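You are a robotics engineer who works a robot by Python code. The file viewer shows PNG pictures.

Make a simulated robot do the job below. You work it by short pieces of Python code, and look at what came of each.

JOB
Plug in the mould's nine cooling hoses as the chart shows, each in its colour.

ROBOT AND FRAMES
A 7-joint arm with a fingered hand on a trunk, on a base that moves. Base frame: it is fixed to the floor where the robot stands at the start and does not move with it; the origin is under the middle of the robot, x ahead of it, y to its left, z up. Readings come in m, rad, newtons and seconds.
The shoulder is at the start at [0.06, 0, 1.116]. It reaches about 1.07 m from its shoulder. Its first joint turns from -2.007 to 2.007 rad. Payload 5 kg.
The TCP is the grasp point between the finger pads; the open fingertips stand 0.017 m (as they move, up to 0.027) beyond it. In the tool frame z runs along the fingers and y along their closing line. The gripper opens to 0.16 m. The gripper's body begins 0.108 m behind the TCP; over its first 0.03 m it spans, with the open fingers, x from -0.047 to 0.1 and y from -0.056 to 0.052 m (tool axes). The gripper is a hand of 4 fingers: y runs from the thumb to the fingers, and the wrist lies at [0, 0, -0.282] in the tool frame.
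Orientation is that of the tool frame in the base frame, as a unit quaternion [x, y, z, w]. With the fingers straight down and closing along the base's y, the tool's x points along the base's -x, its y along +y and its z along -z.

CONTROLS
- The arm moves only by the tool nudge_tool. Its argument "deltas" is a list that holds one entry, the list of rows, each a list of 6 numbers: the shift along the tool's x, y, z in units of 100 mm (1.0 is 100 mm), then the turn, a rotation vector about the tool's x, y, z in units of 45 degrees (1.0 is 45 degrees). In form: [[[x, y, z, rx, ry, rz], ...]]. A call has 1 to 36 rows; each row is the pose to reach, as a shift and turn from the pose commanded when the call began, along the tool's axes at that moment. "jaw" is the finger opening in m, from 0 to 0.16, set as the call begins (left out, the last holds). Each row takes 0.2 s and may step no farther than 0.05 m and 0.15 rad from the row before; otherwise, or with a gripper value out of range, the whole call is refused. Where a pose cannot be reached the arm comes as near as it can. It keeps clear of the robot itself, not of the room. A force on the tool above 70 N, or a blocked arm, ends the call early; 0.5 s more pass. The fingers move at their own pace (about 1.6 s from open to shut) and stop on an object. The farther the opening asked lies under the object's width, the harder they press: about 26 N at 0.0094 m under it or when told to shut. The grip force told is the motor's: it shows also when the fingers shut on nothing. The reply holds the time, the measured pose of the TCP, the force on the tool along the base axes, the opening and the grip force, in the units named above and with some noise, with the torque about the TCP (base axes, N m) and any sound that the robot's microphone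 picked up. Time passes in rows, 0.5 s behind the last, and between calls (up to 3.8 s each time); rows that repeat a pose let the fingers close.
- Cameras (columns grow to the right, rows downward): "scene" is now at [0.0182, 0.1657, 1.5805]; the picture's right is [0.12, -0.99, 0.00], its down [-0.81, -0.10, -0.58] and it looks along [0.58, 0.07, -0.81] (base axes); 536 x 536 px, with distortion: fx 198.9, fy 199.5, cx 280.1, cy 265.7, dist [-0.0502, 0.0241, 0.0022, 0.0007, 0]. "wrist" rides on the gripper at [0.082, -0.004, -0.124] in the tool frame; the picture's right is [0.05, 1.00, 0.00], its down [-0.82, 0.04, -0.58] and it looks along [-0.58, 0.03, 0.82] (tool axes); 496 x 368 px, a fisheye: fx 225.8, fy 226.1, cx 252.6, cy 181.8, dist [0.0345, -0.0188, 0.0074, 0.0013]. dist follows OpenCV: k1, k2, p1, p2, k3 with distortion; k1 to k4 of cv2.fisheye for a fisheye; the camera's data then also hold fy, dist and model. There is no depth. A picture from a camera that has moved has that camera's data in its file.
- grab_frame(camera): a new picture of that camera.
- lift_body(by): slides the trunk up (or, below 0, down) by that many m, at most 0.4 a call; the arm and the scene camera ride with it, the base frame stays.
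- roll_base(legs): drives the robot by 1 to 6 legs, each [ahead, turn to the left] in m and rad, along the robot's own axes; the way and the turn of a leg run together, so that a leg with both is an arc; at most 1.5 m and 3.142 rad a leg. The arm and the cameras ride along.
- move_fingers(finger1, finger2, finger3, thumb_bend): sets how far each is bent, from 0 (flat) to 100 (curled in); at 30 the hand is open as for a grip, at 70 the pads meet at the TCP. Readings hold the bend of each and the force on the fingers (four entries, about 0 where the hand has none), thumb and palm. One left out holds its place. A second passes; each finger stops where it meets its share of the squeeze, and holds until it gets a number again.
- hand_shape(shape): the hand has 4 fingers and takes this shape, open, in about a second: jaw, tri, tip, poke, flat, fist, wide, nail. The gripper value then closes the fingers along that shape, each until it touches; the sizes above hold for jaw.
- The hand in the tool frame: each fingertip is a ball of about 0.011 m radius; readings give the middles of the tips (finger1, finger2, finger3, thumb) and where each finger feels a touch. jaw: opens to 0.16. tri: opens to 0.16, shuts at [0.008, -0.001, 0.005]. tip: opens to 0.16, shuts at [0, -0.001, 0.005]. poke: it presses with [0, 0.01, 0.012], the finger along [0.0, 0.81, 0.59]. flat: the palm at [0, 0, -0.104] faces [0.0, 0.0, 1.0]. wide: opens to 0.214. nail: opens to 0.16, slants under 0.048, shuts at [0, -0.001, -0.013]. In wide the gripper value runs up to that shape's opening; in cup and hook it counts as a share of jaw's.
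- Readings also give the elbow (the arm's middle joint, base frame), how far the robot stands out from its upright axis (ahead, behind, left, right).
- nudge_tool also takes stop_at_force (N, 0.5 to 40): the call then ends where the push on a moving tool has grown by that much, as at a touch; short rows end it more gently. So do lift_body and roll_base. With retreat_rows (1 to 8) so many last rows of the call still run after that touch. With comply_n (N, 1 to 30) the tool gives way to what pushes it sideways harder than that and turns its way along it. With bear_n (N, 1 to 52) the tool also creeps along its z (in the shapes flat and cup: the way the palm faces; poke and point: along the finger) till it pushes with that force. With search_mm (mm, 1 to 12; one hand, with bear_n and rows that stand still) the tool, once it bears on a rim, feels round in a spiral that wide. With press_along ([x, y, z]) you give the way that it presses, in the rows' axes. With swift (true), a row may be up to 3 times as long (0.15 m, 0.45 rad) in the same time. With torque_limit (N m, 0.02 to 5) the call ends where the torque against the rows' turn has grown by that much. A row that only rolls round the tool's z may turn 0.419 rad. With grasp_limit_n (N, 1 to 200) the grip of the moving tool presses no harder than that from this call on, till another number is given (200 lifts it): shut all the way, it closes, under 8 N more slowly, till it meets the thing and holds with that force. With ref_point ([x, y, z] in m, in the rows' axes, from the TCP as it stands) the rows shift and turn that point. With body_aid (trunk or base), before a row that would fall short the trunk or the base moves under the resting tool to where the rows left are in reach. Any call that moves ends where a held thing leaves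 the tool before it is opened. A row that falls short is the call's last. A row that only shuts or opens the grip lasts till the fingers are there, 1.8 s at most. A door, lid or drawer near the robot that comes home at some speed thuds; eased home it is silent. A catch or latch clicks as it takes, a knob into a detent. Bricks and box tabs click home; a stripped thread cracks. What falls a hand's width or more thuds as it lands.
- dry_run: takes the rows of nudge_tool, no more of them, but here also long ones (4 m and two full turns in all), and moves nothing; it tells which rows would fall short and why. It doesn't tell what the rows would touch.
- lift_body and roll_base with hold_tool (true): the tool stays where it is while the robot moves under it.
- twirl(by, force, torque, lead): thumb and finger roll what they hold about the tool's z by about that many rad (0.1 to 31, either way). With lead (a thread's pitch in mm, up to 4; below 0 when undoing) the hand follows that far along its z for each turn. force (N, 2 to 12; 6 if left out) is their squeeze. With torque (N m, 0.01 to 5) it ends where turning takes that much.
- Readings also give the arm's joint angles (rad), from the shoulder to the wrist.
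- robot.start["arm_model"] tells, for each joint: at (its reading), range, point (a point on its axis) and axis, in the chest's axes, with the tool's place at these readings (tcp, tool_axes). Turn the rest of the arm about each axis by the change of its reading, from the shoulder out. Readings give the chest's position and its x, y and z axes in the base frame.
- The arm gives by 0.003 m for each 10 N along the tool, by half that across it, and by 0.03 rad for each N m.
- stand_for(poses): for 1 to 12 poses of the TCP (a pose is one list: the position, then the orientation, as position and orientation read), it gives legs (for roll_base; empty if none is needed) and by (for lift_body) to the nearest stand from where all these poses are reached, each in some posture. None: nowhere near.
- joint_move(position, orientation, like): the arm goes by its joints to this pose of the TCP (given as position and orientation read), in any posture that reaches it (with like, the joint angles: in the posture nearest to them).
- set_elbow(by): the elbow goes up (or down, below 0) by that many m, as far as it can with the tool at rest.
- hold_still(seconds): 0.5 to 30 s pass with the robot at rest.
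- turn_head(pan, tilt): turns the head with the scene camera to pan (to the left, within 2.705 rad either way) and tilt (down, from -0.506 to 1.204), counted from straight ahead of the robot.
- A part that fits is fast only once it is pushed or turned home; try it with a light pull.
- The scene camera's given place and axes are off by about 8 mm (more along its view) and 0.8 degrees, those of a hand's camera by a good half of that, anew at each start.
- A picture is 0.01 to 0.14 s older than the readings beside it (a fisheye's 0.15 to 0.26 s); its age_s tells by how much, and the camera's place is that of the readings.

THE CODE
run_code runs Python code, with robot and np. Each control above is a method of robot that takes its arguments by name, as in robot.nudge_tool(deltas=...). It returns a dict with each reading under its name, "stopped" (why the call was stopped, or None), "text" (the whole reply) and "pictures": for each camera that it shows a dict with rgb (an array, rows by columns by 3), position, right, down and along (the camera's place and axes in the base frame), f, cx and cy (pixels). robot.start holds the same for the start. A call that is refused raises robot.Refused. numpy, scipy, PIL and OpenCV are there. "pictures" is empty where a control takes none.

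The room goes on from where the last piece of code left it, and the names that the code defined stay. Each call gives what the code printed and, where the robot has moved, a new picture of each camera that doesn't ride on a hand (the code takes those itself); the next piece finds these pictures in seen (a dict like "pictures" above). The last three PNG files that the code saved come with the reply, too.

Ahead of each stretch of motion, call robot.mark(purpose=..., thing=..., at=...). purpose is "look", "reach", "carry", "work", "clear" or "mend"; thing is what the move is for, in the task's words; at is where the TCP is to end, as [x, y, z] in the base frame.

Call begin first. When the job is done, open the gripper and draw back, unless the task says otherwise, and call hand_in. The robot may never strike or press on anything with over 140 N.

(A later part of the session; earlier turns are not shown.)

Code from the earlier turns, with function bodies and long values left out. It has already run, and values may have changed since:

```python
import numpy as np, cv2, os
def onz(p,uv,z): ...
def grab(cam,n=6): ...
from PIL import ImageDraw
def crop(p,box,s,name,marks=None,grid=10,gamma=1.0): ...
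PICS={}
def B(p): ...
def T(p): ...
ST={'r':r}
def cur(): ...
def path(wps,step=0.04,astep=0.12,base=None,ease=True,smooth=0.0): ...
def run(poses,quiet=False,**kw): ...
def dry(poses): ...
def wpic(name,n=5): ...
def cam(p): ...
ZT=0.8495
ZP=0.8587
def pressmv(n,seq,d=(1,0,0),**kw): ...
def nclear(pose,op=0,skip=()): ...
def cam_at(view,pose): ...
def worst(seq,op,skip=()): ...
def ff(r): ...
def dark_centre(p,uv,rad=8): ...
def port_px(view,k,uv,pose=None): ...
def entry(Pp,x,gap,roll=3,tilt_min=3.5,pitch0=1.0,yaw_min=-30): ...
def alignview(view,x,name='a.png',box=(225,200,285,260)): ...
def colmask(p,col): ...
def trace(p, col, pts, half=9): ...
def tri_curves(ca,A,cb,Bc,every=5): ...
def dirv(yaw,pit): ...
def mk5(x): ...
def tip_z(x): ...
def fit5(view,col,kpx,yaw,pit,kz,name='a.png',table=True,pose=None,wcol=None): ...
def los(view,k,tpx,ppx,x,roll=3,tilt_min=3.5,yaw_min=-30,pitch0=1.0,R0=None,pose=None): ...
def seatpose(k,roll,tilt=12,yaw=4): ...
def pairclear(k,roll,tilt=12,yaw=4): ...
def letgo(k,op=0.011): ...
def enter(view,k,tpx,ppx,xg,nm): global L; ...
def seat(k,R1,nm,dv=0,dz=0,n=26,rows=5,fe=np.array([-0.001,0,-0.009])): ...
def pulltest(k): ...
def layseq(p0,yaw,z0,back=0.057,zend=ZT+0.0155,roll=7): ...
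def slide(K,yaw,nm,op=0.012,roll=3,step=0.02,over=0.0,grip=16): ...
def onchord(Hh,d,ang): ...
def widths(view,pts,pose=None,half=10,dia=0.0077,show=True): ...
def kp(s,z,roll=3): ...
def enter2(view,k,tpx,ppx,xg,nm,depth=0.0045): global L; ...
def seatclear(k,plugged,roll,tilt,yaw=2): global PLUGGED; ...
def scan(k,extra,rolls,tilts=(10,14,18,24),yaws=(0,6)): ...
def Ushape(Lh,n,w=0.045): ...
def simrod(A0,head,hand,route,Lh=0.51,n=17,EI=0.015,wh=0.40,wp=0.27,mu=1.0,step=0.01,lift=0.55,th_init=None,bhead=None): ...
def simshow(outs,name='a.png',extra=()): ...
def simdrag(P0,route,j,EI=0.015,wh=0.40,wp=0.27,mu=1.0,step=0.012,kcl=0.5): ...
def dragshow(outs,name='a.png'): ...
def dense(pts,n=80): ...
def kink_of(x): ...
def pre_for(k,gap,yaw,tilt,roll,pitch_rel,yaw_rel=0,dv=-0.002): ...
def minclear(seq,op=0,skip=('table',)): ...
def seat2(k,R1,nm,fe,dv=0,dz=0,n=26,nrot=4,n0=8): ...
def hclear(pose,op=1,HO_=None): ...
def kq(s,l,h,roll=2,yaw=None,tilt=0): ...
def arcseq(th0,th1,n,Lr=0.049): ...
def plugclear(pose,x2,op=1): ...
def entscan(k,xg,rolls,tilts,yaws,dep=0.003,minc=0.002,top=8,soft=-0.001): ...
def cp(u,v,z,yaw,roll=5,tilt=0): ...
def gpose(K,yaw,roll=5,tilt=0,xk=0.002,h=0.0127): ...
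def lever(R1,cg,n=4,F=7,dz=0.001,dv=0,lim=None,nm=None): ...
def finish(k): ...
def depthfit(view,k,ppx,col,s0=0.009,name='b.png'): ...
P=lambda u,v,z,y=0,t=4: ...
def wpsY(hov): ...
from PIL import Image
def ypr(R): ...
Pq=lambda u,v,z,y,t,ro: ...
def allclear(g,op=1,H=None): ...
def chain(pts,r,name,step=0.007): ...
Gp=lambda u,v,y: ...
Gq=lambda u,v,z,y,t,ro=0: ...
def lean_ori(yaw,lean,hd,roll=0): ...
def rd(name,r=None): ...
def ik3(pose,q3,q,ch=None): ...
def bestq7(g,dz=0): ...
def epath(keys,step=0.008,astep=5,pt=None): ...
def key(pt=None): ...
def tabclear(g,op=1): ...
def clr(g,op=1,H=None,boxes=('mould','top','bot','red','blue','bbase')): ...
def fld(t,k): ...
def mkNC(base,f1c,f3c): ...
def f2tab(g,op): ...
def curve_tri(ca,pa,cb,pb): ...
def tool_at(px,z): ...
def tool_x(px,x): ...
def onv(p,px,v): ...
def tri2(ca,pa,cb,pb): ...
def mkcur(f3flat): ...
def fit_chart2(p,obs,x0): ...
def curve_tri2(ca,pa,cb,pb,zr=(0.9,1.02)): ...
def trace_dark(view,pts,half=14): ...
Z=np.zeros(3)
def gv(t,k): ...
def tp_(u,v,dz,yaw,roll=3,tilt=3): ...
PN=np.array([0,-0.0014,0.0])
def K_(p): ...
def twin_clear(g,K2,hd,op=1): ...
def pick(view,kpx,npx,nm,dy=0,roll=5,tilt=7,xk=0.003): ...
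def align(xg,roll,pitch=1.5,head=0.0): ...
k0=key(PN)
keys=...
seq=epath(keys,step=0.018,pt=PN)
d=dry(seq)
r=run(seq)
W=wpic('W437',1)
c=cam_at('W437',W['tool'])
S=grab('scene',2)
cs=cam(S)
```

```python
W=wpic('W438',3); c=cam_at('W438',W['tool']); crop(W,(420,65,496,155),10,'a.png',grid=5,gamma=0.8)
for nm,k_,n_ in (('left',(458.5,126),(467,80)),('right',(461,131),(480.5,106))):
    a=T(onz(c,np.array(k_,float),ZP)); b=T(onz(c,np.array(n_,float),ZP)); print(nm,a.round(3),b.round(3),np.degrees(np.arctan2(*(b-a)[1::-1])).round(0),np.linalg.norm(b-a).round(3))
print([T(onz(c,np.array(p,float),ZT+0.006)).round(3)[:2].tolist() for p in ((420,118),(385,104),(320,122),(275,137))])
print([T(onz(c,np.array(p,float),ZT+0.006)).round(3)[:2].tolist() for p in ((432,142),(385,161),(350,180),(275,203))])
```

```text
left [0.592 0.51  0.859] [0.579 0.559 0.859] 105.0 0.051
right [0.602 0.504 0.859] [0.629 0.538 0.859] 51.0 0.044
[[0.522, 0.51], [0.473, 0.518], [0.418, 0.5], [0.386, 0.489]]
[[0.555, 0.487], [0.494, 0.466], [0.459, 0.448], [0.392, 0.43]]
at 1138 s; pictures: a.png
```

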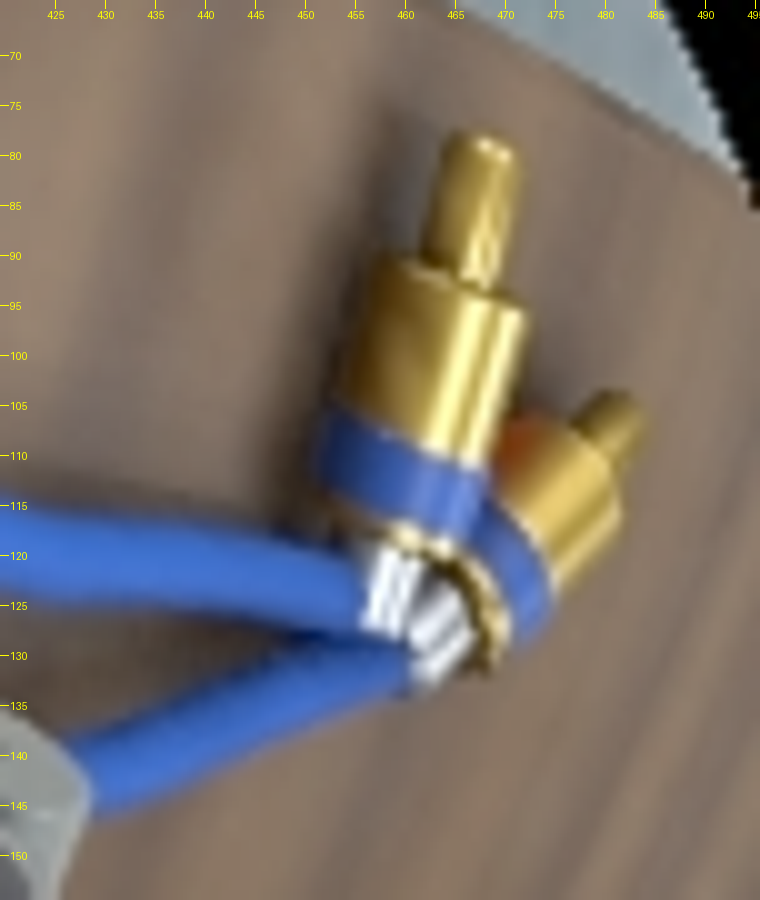

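```python
robot.mark(purpose='mend',thing='last blue hose, lay its plugs straight',at=[float(x) for x in B(np.array([0.34,0.465,ZT+0.018]))])
ST['cmd']=cur(); k0=key(PN)
up=[k0,[0.405,0.472,0.97,-90,0,10],[0.49,0.475,1.075,-90,0,12],[0.59,0.475,1.15,-90,0,17],[0.705,0.465,1.155,-90,0,24]]
dn=[up[-1],[0.69,0.465,1.131,-90,0,23],[0.62,0.465,1.119,-90,0,18],[0.54,0.465,1.094,-90,0,14],[0.465,0.465,1.057,-90,0,12],[0.40,0.465,0.995,-90,0,10],[0.355,0.465,0.925,-90,0,10],[0.338,0.465,ZT+0.018,-90,0,10]]
s1=epath(up,step=0.02,pt=PN); s2=epath(dn,step=0.016,pt=PN); print(len(s1),len(s2),dry(s1)['text'][:100])
r=run(s1); ff(r)
ims=[]
for i in range(4):
    pic=robot.grab_frame(camera='wrist')['pictures']['wrist']; ims.append(crop(pic,(160,50,280,150),4,None,grid=10,gamma=0.8))
out=Image.new('RGB',(960,800))
for i,im in enumerate(ims): out.paste(im,(480*(i%2),400*(i//2)))
out.save('a.png')
```

```text
26 33 every row is in reach
fingertips at the last pose, as now bent (base frame): [[0.539, 0.767, 1.19], 
t 1144.0 uvz [0.7082 0.4652 1.1559] F(uvz) [-0.6 -0.5 -0.5] Tq [ 0.04  0.02 -0.01] gap 0.0001 grip 17.7 stop None
   q [-0.984, 0.941, 0.408, 0.759, -1.08, 1.45, 0.513] elbow [0.324 0.173 1.408] chest z 1.2105
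   >> joints allow a turn about the tool's z of: [2.618, -3.491]
   >> stops so far: 1, the hardest at 97 N
   [-0.6417 -0.4881 -0.5   ] ['finger forces: [0.1, 0.0, 0.1, 0.1, 0.0, 0.1]'] [] []
at 1146 s; pictures: scene, a.png
```

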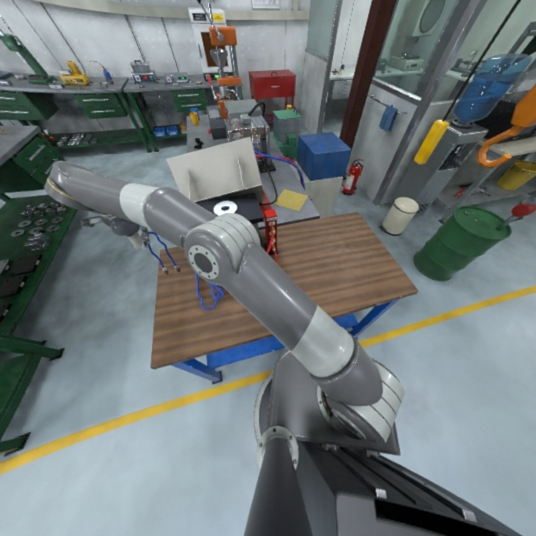

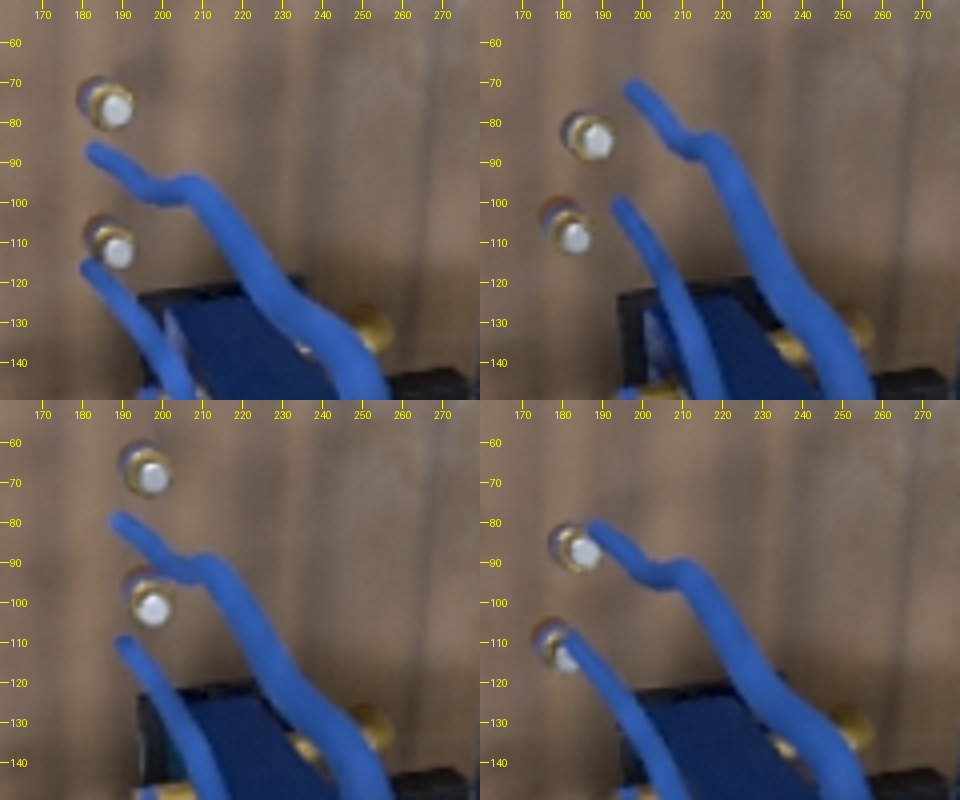

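```python
print(len(s2), key(PN), key(Z))
import inspect
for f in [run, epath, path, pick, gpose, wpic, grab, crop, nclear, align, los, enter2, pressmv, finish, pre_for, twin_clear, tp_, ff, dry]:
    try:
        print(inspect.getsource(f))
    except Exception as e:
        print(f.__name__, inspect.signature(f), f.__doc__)
```

```text
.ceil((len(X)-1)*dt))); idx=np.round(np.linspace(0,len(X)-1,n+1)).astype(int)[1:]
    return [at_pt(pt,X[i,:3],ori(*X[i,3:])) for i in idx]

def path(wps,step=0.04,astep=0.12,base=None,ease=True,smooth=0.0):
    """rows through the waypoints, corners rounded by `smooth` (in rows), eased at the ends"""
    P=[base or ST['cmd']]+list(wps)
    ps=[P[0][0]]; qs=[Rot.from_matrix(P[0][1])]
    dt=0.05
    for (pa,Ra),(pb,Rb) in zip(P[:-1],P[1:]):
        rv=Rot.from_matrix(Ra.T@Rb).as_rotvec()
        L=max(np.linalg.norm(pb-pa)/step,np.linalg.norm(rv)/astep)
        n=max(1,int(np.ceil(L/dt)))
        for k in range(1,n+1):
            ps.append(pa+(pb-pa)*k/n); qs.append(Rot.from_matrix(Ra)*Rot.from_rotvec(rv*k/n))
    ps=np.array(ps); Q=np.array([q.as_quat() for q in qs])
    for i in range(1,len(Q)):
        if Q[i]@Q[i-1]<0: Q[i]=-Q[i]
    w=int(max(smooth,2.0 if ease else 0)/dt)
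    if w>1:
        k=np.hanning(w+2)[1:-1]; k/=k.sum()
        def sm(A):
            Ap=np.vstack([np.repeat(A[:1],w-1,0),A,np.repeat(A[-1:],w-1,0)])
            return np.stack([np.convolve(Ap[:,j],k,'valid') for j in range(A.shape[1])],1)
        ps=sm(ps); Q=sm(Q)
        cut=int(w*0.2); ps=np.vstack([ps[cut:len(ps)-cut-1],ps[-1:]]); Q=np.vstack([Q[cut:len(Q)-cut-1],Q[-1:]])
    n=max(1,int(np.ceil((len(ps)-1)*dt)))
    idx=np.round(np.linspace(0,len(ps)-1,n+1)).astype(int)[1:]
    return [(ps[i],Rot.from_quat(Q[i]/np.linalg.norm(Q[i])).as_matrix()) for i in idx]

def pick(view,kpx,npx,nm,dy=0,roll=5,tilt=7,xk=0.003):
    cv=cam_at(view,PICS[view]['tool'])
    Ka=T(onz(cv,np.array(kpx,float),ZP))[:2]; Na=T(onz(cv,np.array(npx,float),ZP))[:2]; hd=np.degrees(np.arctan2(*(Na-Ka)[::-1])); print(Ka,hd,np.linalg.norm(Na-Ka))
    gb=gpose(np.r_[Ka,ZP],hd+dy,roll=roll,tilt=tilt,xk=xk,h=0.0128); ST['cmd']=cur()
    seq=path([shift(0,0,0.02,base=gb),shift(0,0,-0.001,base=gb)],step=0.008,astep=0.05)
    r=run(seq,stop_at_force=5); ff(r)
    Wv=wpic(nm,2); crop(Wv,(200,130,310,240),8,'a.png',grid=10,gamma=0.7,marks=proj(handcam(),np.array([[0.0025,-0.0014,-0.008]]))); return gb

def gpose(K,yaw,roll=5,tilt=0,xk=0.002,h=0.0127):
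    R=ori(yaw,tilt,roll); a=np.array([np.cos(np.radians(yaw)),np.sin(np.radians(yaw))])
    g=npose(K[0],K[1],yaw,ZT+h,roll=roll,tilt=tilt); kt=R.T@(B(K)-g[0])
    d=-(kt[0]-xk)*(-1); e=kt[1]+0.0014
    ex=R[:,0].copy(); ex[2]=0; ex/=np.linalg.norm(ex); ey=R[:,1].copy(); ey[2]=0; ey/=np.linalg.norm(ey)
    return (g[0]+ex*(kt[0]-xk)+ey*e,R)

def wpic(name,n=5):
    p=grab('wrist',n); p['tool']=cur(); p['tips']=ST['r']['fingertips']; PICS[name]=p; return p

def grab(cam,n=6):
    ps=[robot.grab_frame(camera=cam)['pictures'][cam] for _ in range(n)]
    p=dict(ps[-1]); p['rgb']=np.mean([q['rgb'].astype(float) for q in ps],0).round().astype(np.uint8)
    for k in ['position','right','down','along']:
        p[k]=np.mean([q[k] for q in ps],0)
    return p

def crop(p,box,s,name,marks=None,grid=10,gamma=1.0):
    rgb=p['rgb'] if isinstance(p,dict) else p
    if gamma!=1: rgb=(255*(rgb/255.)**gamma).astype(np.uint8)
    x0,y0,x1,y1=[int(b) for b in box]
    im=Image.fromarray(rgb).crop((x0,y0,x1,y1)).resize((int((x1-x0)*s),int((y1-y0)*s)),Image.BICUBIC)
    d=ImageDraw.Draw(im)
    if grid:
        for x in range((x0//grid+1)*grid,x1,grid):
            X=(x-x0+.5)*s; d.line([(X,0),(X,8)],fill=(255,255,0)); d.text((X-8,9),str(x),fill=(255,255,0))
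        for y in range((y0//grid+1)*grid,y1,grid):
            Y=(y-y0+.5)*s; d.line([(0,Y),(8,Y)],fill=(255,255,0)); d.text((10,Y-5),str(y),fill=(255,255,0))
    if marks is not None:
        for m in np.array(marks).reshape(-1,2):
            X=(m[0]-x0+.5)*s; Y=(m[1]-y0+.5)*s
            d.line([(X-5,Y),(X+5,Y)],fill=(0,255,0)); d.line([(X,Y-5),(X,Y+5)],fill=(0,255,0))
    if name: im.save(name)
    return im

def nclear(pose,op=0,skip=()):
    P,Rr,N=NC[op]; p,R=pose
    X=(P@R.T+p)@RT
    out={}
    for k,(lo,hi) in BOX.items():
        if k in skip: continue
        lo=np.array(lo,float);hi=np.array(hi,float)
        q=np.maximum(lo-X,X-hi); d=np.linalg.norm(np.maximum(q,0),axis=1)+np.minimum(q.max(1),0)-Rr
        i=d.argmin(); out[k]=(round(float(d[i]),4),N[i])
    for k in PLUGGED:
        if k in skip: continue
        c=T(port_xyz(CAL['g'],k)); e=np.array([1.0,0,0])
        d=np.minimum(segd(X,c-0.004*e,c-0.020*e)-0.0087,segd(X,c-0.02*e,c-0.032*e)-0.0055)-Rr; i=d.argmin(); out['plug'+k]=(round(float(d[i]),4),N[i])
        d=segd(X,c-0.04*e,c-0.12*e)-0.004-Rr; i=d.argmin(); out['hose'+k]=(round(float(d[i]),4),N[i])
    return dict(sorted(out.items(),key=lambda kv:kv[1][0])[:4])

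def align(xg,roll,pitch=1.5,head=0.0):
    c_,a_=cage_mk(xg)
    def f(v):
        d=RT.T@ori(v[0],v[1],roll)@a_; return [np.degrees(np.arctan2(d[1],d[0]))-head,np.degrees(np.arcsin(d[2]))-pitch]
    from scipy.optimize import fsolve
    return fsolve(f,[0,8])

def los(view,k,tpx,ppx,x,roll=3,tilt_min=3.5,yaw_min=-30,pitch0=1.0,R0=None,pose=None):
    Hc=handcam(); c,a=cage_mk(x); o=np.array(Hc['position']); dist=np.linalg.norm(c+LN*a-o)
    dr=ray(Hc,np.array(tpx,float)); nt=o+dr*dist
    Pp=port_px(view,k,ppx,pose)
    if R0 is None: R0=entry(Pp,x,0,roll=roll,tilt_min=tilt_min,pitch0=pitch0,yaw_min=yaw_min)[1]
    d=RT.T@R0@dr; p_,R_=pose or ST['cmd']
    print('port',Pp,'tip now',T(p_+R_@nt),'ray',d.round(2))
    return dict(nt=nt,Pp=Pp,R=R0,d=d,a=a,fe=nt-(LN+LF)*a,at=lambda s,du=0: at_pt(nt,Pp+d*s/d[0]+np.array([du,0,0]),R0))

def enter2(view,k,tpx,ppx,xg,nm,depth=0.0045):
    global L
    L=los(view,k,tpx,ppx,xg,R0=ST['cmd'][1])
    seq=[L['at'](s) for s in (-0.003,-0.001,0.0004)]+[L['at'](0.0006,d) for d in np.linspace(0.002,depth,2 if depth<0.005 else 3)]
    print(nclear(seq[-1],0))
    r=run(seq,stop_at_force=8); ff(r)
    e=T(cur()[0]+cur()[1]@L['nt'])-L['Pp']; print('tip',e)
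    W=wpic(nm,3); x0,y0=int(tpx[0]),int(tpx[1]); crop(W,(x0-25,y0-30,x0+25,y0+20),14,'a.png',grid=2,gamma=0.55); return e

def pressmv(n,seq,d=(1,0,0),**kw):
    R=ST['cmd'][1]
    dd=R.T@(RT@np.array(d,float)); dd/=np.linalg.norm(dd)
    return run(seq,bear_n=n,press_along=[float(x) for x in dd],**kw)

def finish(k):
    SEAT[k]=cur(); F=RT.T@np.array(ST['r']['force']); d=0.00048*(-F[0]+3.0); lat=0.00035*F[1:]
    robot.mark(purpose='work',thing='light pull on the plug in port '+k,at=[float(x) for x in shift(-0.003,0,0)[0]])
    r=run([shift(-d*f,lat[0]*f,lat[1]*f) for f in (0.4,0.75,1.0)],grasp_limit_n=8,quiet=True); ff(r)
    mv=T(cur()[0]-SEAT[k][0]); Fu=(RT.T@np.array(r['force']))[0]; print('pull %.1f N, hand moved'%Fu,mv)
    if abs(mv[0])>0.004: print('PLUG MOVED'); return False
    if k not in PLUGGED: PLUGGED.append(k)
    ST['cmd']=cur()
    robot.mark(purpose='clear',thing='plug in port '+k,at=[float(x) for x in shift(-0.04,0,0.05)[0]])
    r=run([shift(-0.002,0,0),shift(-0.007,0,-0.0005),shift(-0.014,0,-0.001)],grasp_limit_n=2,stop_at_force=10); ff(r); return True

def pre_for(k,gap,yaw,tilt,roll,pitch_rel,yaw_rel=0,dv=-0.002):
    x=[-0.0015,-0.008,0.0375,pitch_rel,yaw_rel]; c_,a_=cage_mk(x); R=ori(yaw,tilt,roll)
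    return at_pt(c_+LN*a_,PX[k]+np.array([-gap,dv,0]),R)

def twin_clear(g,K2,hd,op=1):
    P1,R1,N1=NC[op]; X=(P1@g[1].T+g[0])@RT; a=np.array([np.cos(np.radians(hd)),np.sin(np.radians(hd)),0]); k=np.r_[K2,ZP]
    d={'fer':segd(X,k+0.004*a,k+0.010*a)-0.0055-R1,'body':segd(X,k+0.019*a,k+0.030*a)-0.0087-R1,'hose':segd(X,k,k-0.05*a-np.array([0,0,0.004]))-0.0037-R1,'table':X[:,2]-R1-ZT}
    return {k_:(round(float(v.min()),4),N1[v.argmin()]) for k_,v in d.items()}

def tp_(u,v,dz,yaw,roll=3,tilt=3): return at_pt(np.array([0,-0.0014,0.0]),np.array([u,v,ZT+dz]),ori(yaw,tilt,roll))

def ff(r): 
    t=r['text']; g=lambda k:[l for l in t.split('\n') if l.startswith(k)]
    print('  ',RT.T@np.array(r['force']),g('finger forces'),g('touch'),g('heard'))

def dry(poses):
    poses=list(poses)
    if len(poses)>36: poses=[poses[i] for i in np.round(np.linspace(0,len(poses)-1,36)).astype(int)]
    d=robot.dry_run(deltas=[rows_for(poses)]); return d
at 1146 s; pictures: none, as the robot has not moved
```

```python
print(len(s2), key(PN), key(Z))
for g in s2: print(T(g[0]).round(3), np.round(ypr(g[1]),1))
print(ST['r']['text'])
```

```text
33 [np.float64(0.705), np.float64(0.46499999999999997), np.float64(1.1549999999999998), np.float64(-90.0), np.float64(0.0), np.float64(24.0)] [np.float64(0.7062789636406995), np.float64(0.465), np.float64(1.155569431300306), np.float64(-90.0), np.float64(0.0), np.float64(24.0)]
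[0.703 0.465 1.151] [-90.    0.   23.8]
[0.695 0.465 1.139] [-90.   -0.   23.3]
[0.684 0.465 1.131] [-90.   -0.   22.5]
[0.668 0.465 1.128] [-90.   -0.   21.4]
[0.653 0.465 1.125] [-90.   -0.   20.2]
[0.637 0.465 1.122] [-90.   -0.   19.1]
[0.621 0.465 1.119] [-90.   -0.   18.1]
[0.606 0.465 1.115] [-90.   -0.   17.2]
[0.591 0.465 1.11 ] [-90.   -0.   16.5]
[0.576 0.465 1.105] [-90.   -0.   15.7]
[0.561 0.465 1.1  ] [-90.  -0.  15.]
[0.546 0.465 1.095] [-90.   -0.   14.2]
[0.531 0.465 1.089] [-90.   -0.   13.7]
[0.517 0.465 1.082] [-90.   -0.   13.4]
[0.503 0.465 1.075] [-90.  -0.  13.]
[0.489 0.465 1.068] [-90.   -0.   12.6]
[0.474 0.465 1.061] [-90.   -0.   12.2]
[0.461 0.465 1.052] [-90.   -0.   11.8]
[0.45  0.465 1.041] [-90.   -0.   11.5]
[0.439 0.465 1.031] [-90.    0.   11.1]
[0.427 0.465 1.02 ] [-90.   -0.   10.8]
[0.415 0.465 1.009] [-90.   -0.   10.4]
[0.404 0.465 0.997] [-90.   -0.   10.1]
[0.395 0.465 0.985] [-90.  -0.  10.]
[0.386 0.465 0.972] [-90.  -0.  10.]
[0.378 0.465 0.958] [-90.  -0.  10.]
[0.369 0.465 0.945] [-90.  -0.  10.]
[0.361 0.465 0.931] [-90.  -0.  10.]
[0.354 0.465 0.917] [-90.  -0.  10.]
[0.349 0.465 0.902] [-90.  -0.  10.]
[0.345 0.465 0.887] [-90.  -0.  10.]
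[0.341 0.465 0.873] [-90.  -0.  10.]
[0.339 0.465 0.868] [-90.  -0.  10.]
time: 1144.0
position: [0.4701, 0.7049, 1.1559]
orientation: [0.539, 0.816, 0.173, 0.116]
force: [-0.4, -0.7, -0.5]
wrist_torque: [0.03, 0.03, -0.01]
finger_gap: 0.0001
grasp_force: 17.7
shape: nail
bend: [27.0, 75.0, 27.0, 85.0]
finger forces: [0.1, 0.0, 0.1, 0.1, 0.0, 0.1]
fingertips: [[0.031, 0.0952, 0.0039], [0.0005, 0.0094, -0.0109], [-0.0297, 0.0944, 0.0045], [0.0004, -0.0138, -0.0132]]
joint angles: [-0.984, 0.941, 0.408, 0.759, -1.08, 1.45, 0.513]
elbow: [0.2311, 0.2857, 1.4078]
joints allow a turn about the tool's z of: [2.618, -3.491]
trunk travel left (down, up): [-0.818, 0.172]
robot x, y, heading: [0.0014, 0.0004, -0.001]
stands out: [0.581, 0.302, 0.783, 0.345]
chest position: [0.0004, 0.0008, 1.2105]
chest axes: [[1.0, 0.0, -0.0001], [0.0, 1.0, -0.0003], [0.0001, 0.0003, 1.0]]
head pan, tilt: [0.117, 0.953]
stops so far: 1, the hardest at 97 N
at 1146 s; pictures: none, as the robot has not moved
```

```python
robot.mark(purpose='mend',thing='last blue hose, laid out with plugs apart',at=[float(x) for x in s2[-1][0]])
r=run(s2,jaw=0,grasp_limit_n=18,stop_at_force=12) if False else run(s2,jaw=0,grasp_limit_n=18)
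ff(r)
S=grab('scene',4); PICS['S500']=S
crop(S,(60,60,360,360),3,'a.png',grid=20,gamma=0.8)
W=wpic('W500',3); crop(W,(0,0,496,368),2,'b.png',grid=20,gamma=0.8)
```

```text
t 1152.9 uvz [0.3395 0.463  0.8679] F(uvz) [1.1 1.1 2. ] Tq [0.01 0.01 0.05] gap 0.0001 grip 17.9 stop None
   q [-1.159, 0.84, 0.464, 1.803, -1.077, 0.773, 1.599] elbow [0.27  0.204 1.442] chest z 1.2093
   >> joints allow a turn about the tool's z of: [2.094, -4.712]
   >> stops so far: 1, the hardest at 97 N
   [1.1384 1.1463 2.    ] ['finger forces: [0.0, 0.1, 0.0, 0.0, 0.1, 0.1]'] [] []
at 1155 s; pictures: scene, a.png, b.png
```

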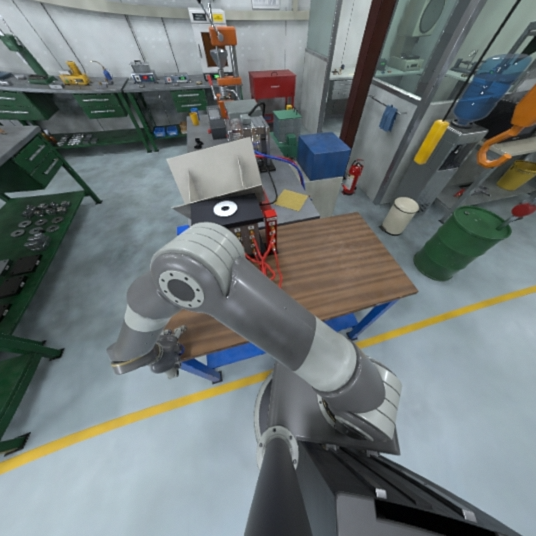

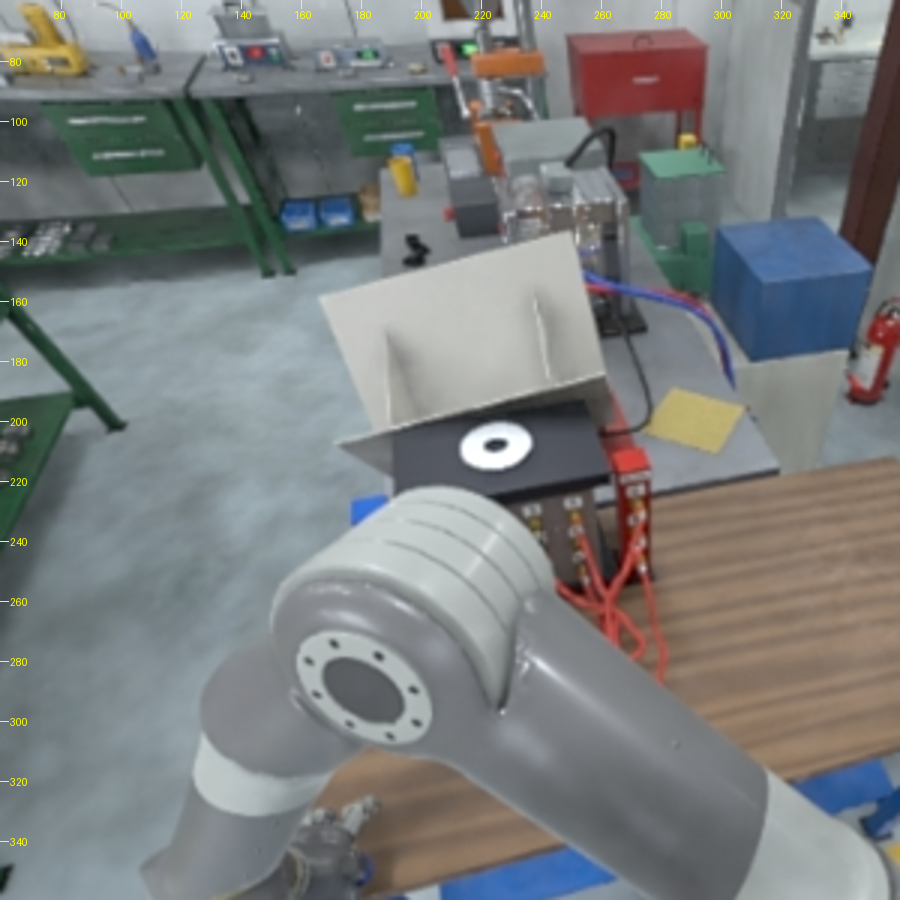

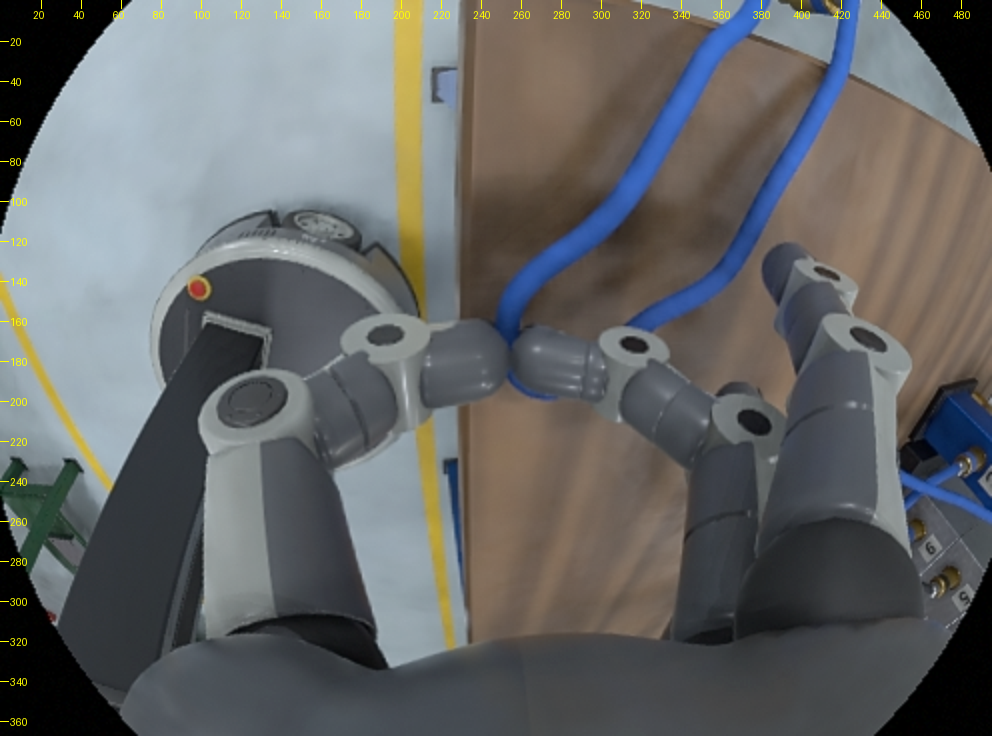

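```python
cv=cam_at('W500',PICS['W500']['tool'])
legA=[(254,165),(257,147),(270,130),(295,113),(315,93),(333,63),(348,35),(362,17),(378,3)]
legB=[(318,163),(335,152),(358,142),(372,122),(388,92),(405,60),(418,35),(423,15),(424,0)]
for L_ in (legA,legB):
    print([tuple(T(onz(cv,np.array(p,float),ZT+0.004))[:2].round(3)) for p in L_])
print([tuple(T(onz(cv,np.array(p,float),ZT))[:2].round(3)) for p in [(300,3),(360,15),(400,30),(450,55),(480,75),(232,100),(230,200)]])
print([tuple(T(onz(cv,np.array(p,float),ZP))[:2].round(3)) for p in [(392,2),(400,3),(412,5)]])
crop(PICS['W500'],(330,0,470,90),7,'a.png',grid=10,gamma=0.7)
```

```text
[(np.float64(0.342), np.float64(0.458)), (np.float64(0.344), np.float64(0.473)), (np.float64(0.352), np.float64(0.485)), (np.float64(0.368), np.float64(0.497)), (np.float64(0.38), np.float64(0.512)), (np.float64(0.39), np.float64(0.533)), (np.float64(0.399), np.float64(0.554)), (np.float64(0.408), np.float64(0.568)), (np.float64(0.42), np.float64(0.582))]
[(np.float64(0.393), np.float64(0.457)), (np.float64(0.406), np.float64(0.467)), (np.float64(0.426), np.float64(0.475)), (np.float64(0.435), np.float64(0.493)), (np.float64(0.443), np.float64(0.519)), (np.float64(0.454), np.float64(0.547)), (np.float64(0.464), np.float64(0.57)), (np.float64(0.466), np.float64(0.588)), (np.float64(0.465), np.float64(0.6))]
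[(np.float64(0.365), np.float64(0.569)), (np.float64(0.409), np.float64(0.57)), (np.float64(0.447), np.float64(0.569)), (np.float64(0.518), np.float64(0.567)), (np.float64(0.59), np.float64(0.563)), (np.float64(0.327), np.float64(0.505)), (np.float64(0.325), np.float64(0.424))]
[(np.float64(0.427), np.float64(0.585)), (np.float64(0.435), np.float64(0.587)), (np.float64(0.447), np.float64(0.589))]
at 1155 s; pictures: a.png
```

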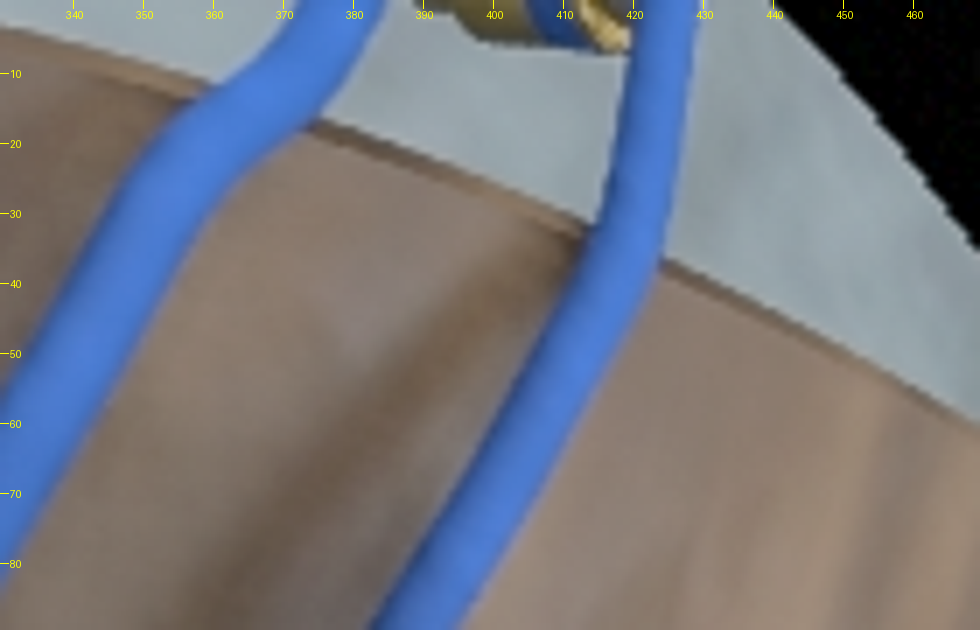

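```python
ks=list(PICS.keys()); print(ks[-30:])
for k in ks[-22:]:
    p=PICS[k]
    if isinstance(p,dict) and 'tool' in p: print(k,T(p['tool'][0]).round(3),np.round(ypr(p['tool'][1])))
def sheet(names,name,cols=3,s=1.0,gamma=0.8):
    ims=[]
    for k in names:
        p=PICS[k]; h,w=p['rgb'].shape[:2]
        im=crop(p,(0,0,w,h),s*496/w,None,grid=0,gamma=gamma); ImageDraw.Draw(im).text((4,4),k,fill=(255,255,0)); ims.append(im)
    W_=max(i.size[0] for i in ims); H_=max(i.size[1] for i in ims); rows=(len(ims)+cols-1)//cols
    out=Image.new('RGB',(W_*cols,H_*rows))
    for i,im in enumerate(ims): out.paste(im,((i%cols)*W_,(i//cols)*H_))
    out.save(name)
wk=[k for k in ks if k.startswith('W')]
sheet(wk[-13:-7],'a.png'); sheet(wk[-7:-1],'b.png')
```

```text
['W415', 'W416', 'W417', 'W418', 'W419', 'W420', 'W421', 'W422', 'W423', 'W424', 'S424', 'W425', 'W426', 'W427', 'W428', 'W429', 'W430', 'W431', 'S432', 'W432', 'W433', 'W434', 'W435', 'W436', 'S436', 'W437', 'S437', 'W438', 'S500', 'W500']
W423 [0.699 0.263 1.024] [ 3. 10.  2.]
W424 [0.563 0.409 1.018] [62.  8.  4.]
W425 [0.506 0.473 0.892] [120.   7.   5.]
W426 [0.509 0.471 0.849] [119.   7.   5.]
W427 [0.508 0.472 0.85 ] [119.   7.   5.]
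W428 [0.664 0.355 0.964] [ -2.   9. -10.]
W429 [0.682 0.355 0.969] [ -5.  14. -10.]
W430 [0.69  0.356 0.964] [ -5.  14. -10.]
W431 [0.699 0.359 0.967] [ -5.  13. -10.]
W432 [0.682 0.354 0.969] [ -5.  14. -10.]
W433 [ 0.602 -0.397  0.883] [-108.    3.    5.]
W434 [ 0.606 -0.394  0.849] [-106.    2.    5.]
W435 [ 0.439 -0.268  1.209] [-98.   0.   3.]
W436 [0.666 0.478 1.164] [-90.   0.  17.]
W437 [0.37  0.471 0.868] [-90.  -0.  10.]
W438 [0.37  0.471 0.868] [-90.  -0.  10.]
W500 [0.34  0.463 0.868] [-90.   0.  10.]
at 1155 s; pictures: a.png, b.png
```

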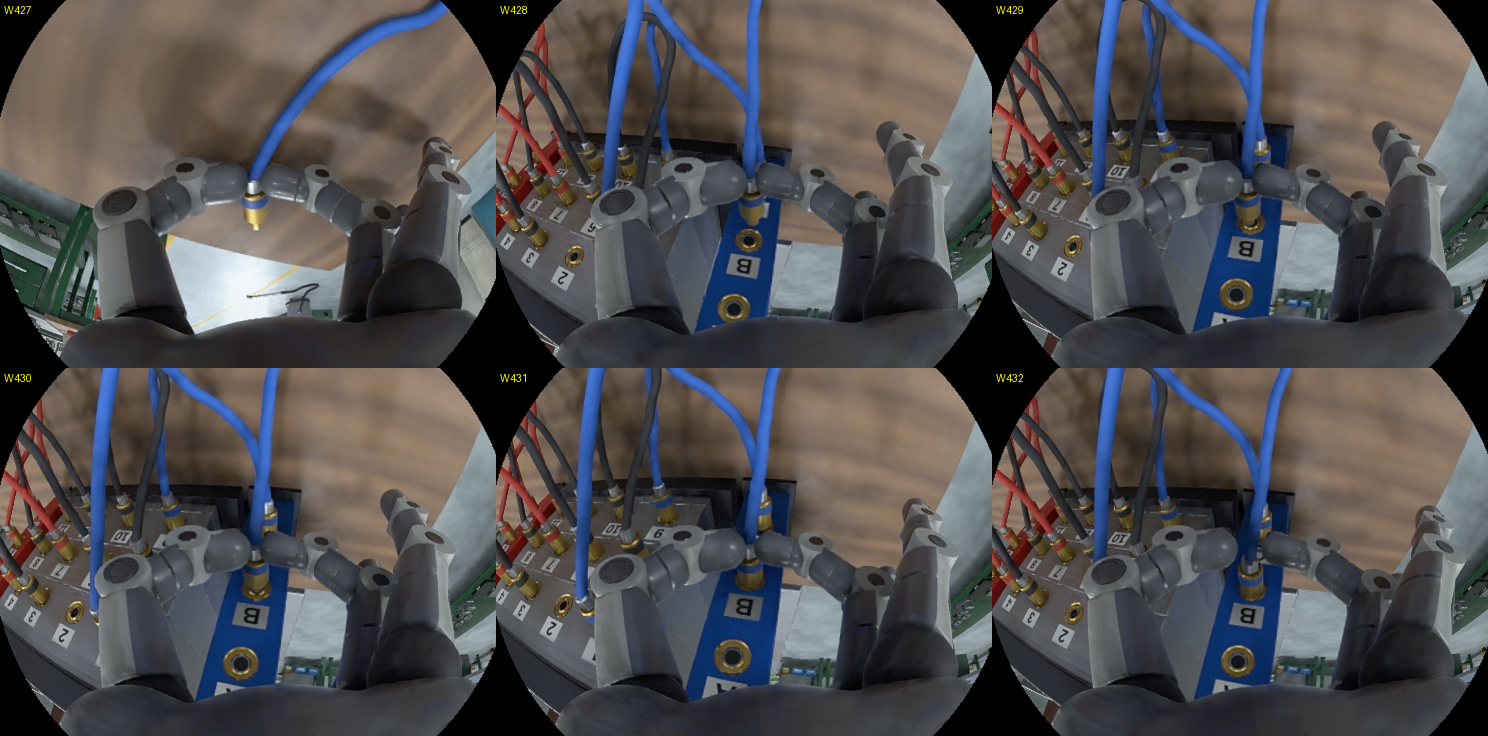

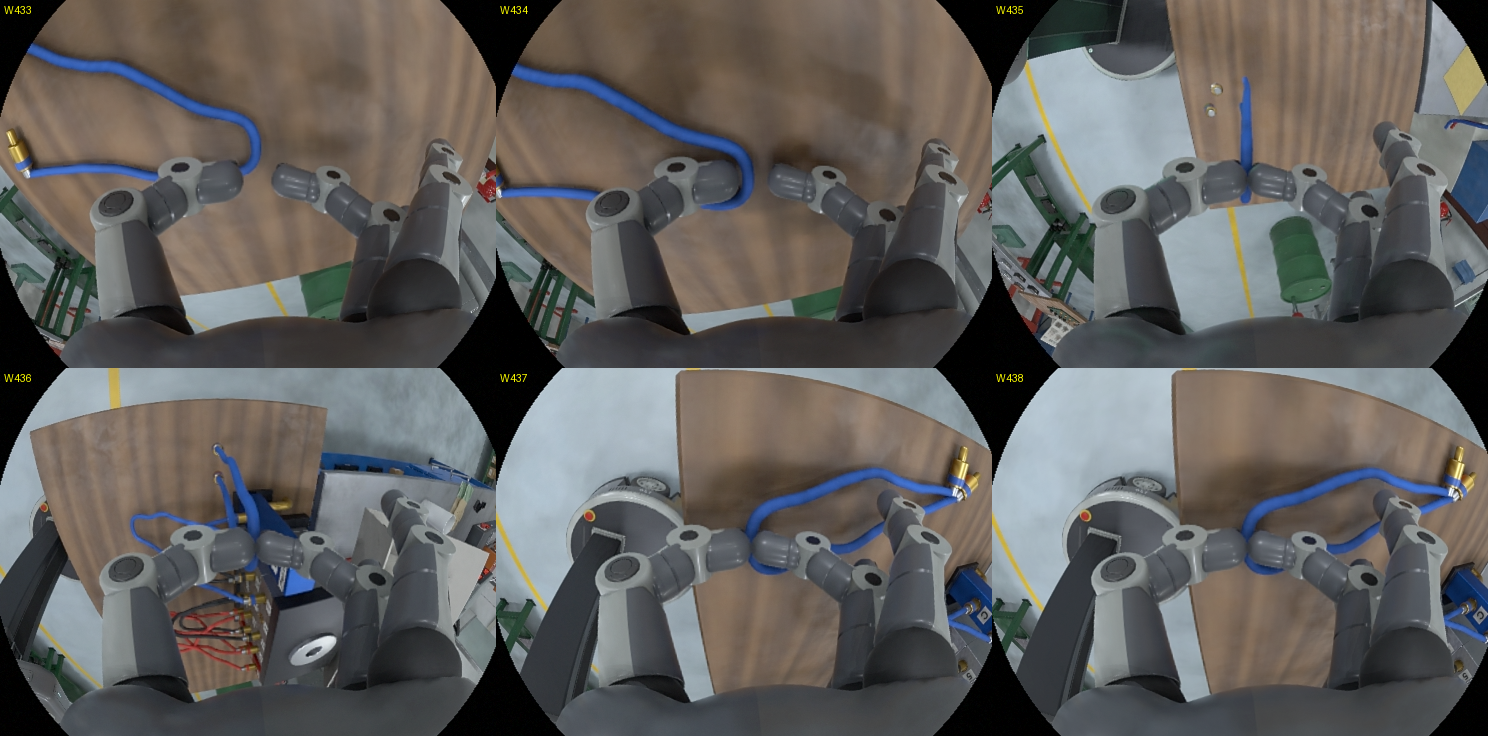

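```python
crop(PICS['W433'],(0,0,300,230),4,'a.png',grid=10,gamma=0.8)
crop(PICS['W437'],(230,40,496,230),4.5,'b.png',grid=10,gamma=0.8)
crop(PICS['S424'],(300,200,430,310),8,'c.png',grid=10,gamma=0.8)
```

```text
at 1155 s; pictures: a.png, b.png, c.png
```

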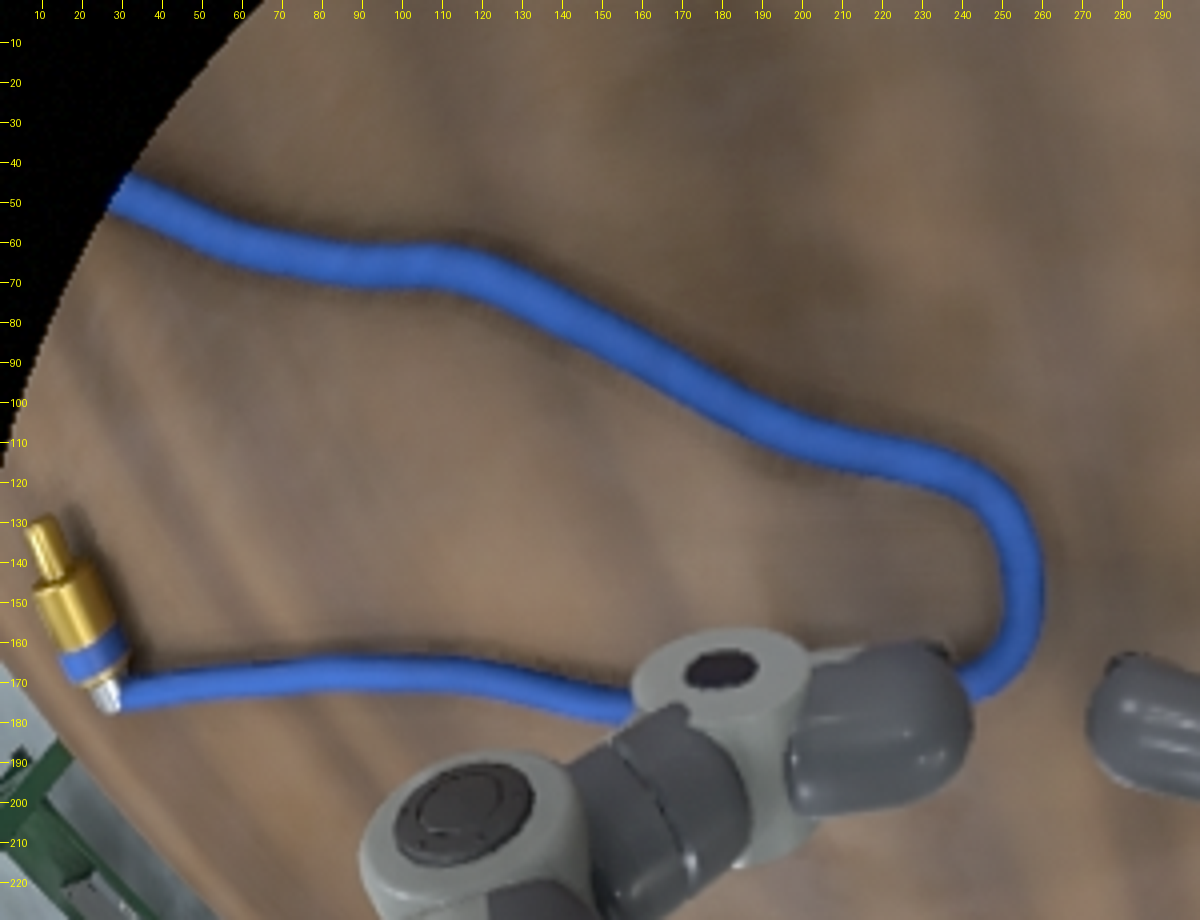

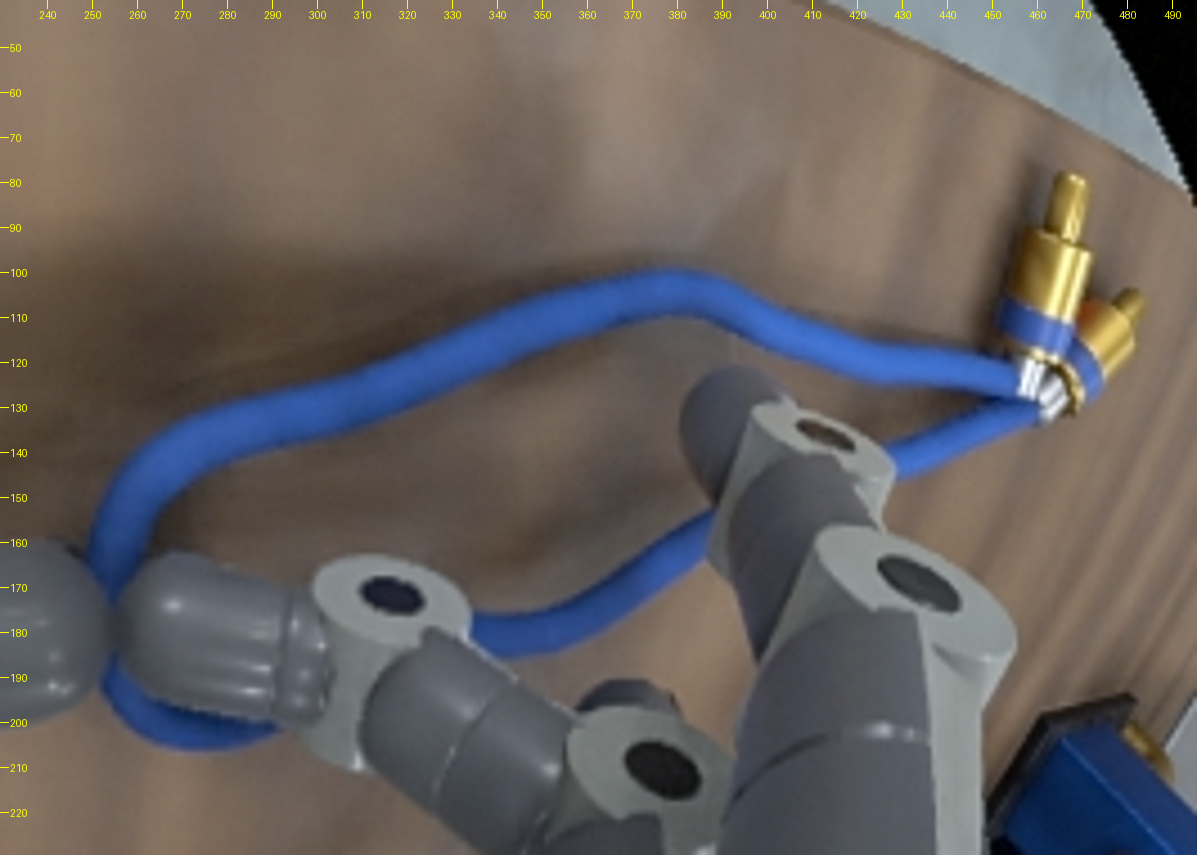

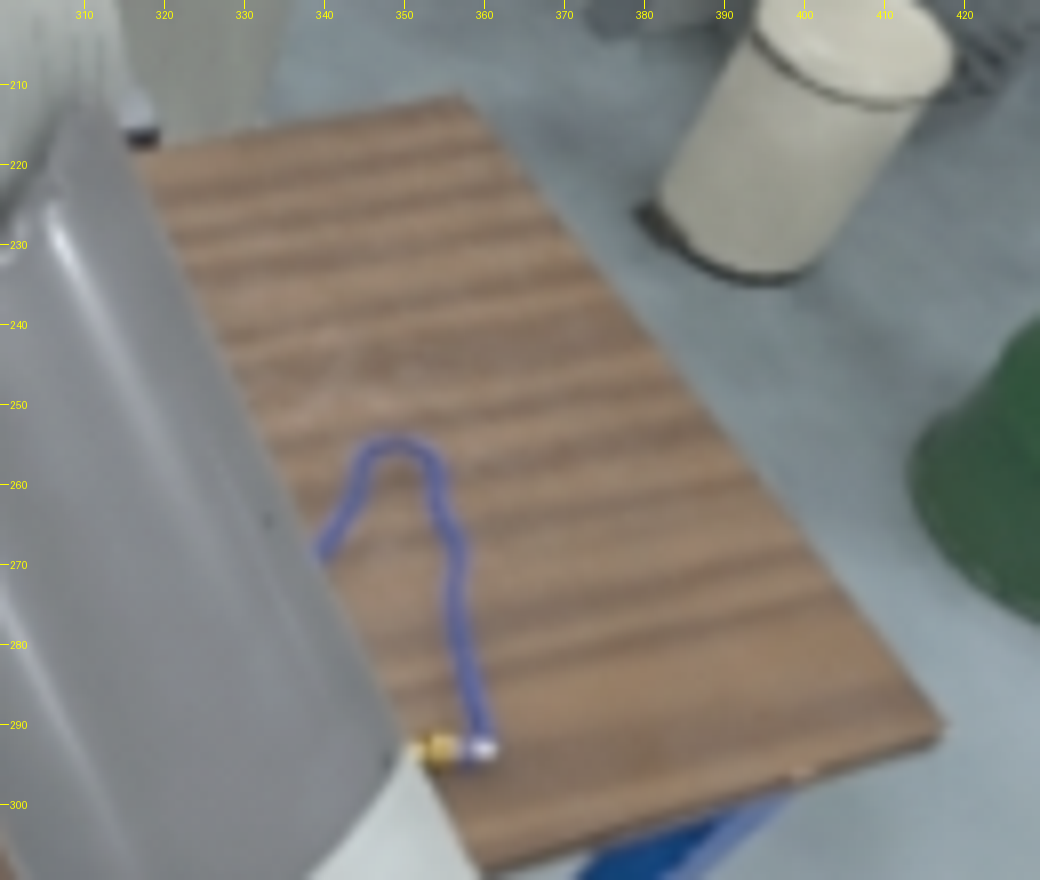

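```python
def legs(view,Ls,z=ZT+0.004):
    cv=cam_at(view,PICS[view]['tool']); return [np.array([T(onz(cv,np.array(p,float),z))[:2] for p in L_]) for L_ in Ls]
A1,B1=legs('W433',[[(255,145),(252,128),(240,119),(220,113),(195,107),(160,88),(125,69),(108,65),(85,65),(60,60),(30,47)],[(255,150),(252,165),(242,171),(157,176),(115,168),(80,168),(50,170),(27,173)]])
A2,B2=legs('W437',[[(255,170),(257,155),(268,140),(285,133),(310,127),(345,112),(380,104),(400,112),(425,120),(458,125)],[(256,192),(270,202),(290,200),(335,181),(355,178),(385,160),(430,141),(462,130)]])
A3,B3=legs('W500',[legA,legB])
def rel(X,view,mir=False):
    p,R=PICS[view]['tool']; y=np.radians(ypr(R)[0]); c=T(p+R@PN)[:2]
    back=-np.array([np.cos(y),np.sin(y)]); left=np.array([-np.sin(y),np.cos(y)])
    D=X-c; o_=np.stack([D@left*(-1 if mir else 1),D@back],1); return o_
im=Image.new('RGB',(900,700),'white'); d=ImageDraw.Draw(im)
for (A_,B_,v_,m_,col) in [(A1,B1,'W434',True,'green'),(A2,B2,'W437',False,'blue'),(A3,B3,'W500',False,'red')]:
    for X in (A_,B_):
        Y=rel(X,v_,m_); print(col,Y[-1].round(3),'len',np.linalg.norm(np.diff(Y,axis=0),axis=1).sum().round(3))
        d.line([(100+2500*a,500-2500*b) for a,b in Y],fill=col,width=4)
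d.line([(100,0),(100,700)],fill='gray'); d.line([(0,500),(900,500)],fill='gray'); im.save('a.png')
```

```text
green [0.167 0.101] len 0.204
green [ 0.236 -0.01 ] len 0.252
blue [0.23  0.037] len 0.25
blue [0.245 0.032] len 0.257
red [0.082 0.118] len 0.15
red [0.127 0.137] len 0.17
at 1155 s; pictures: a.png
```

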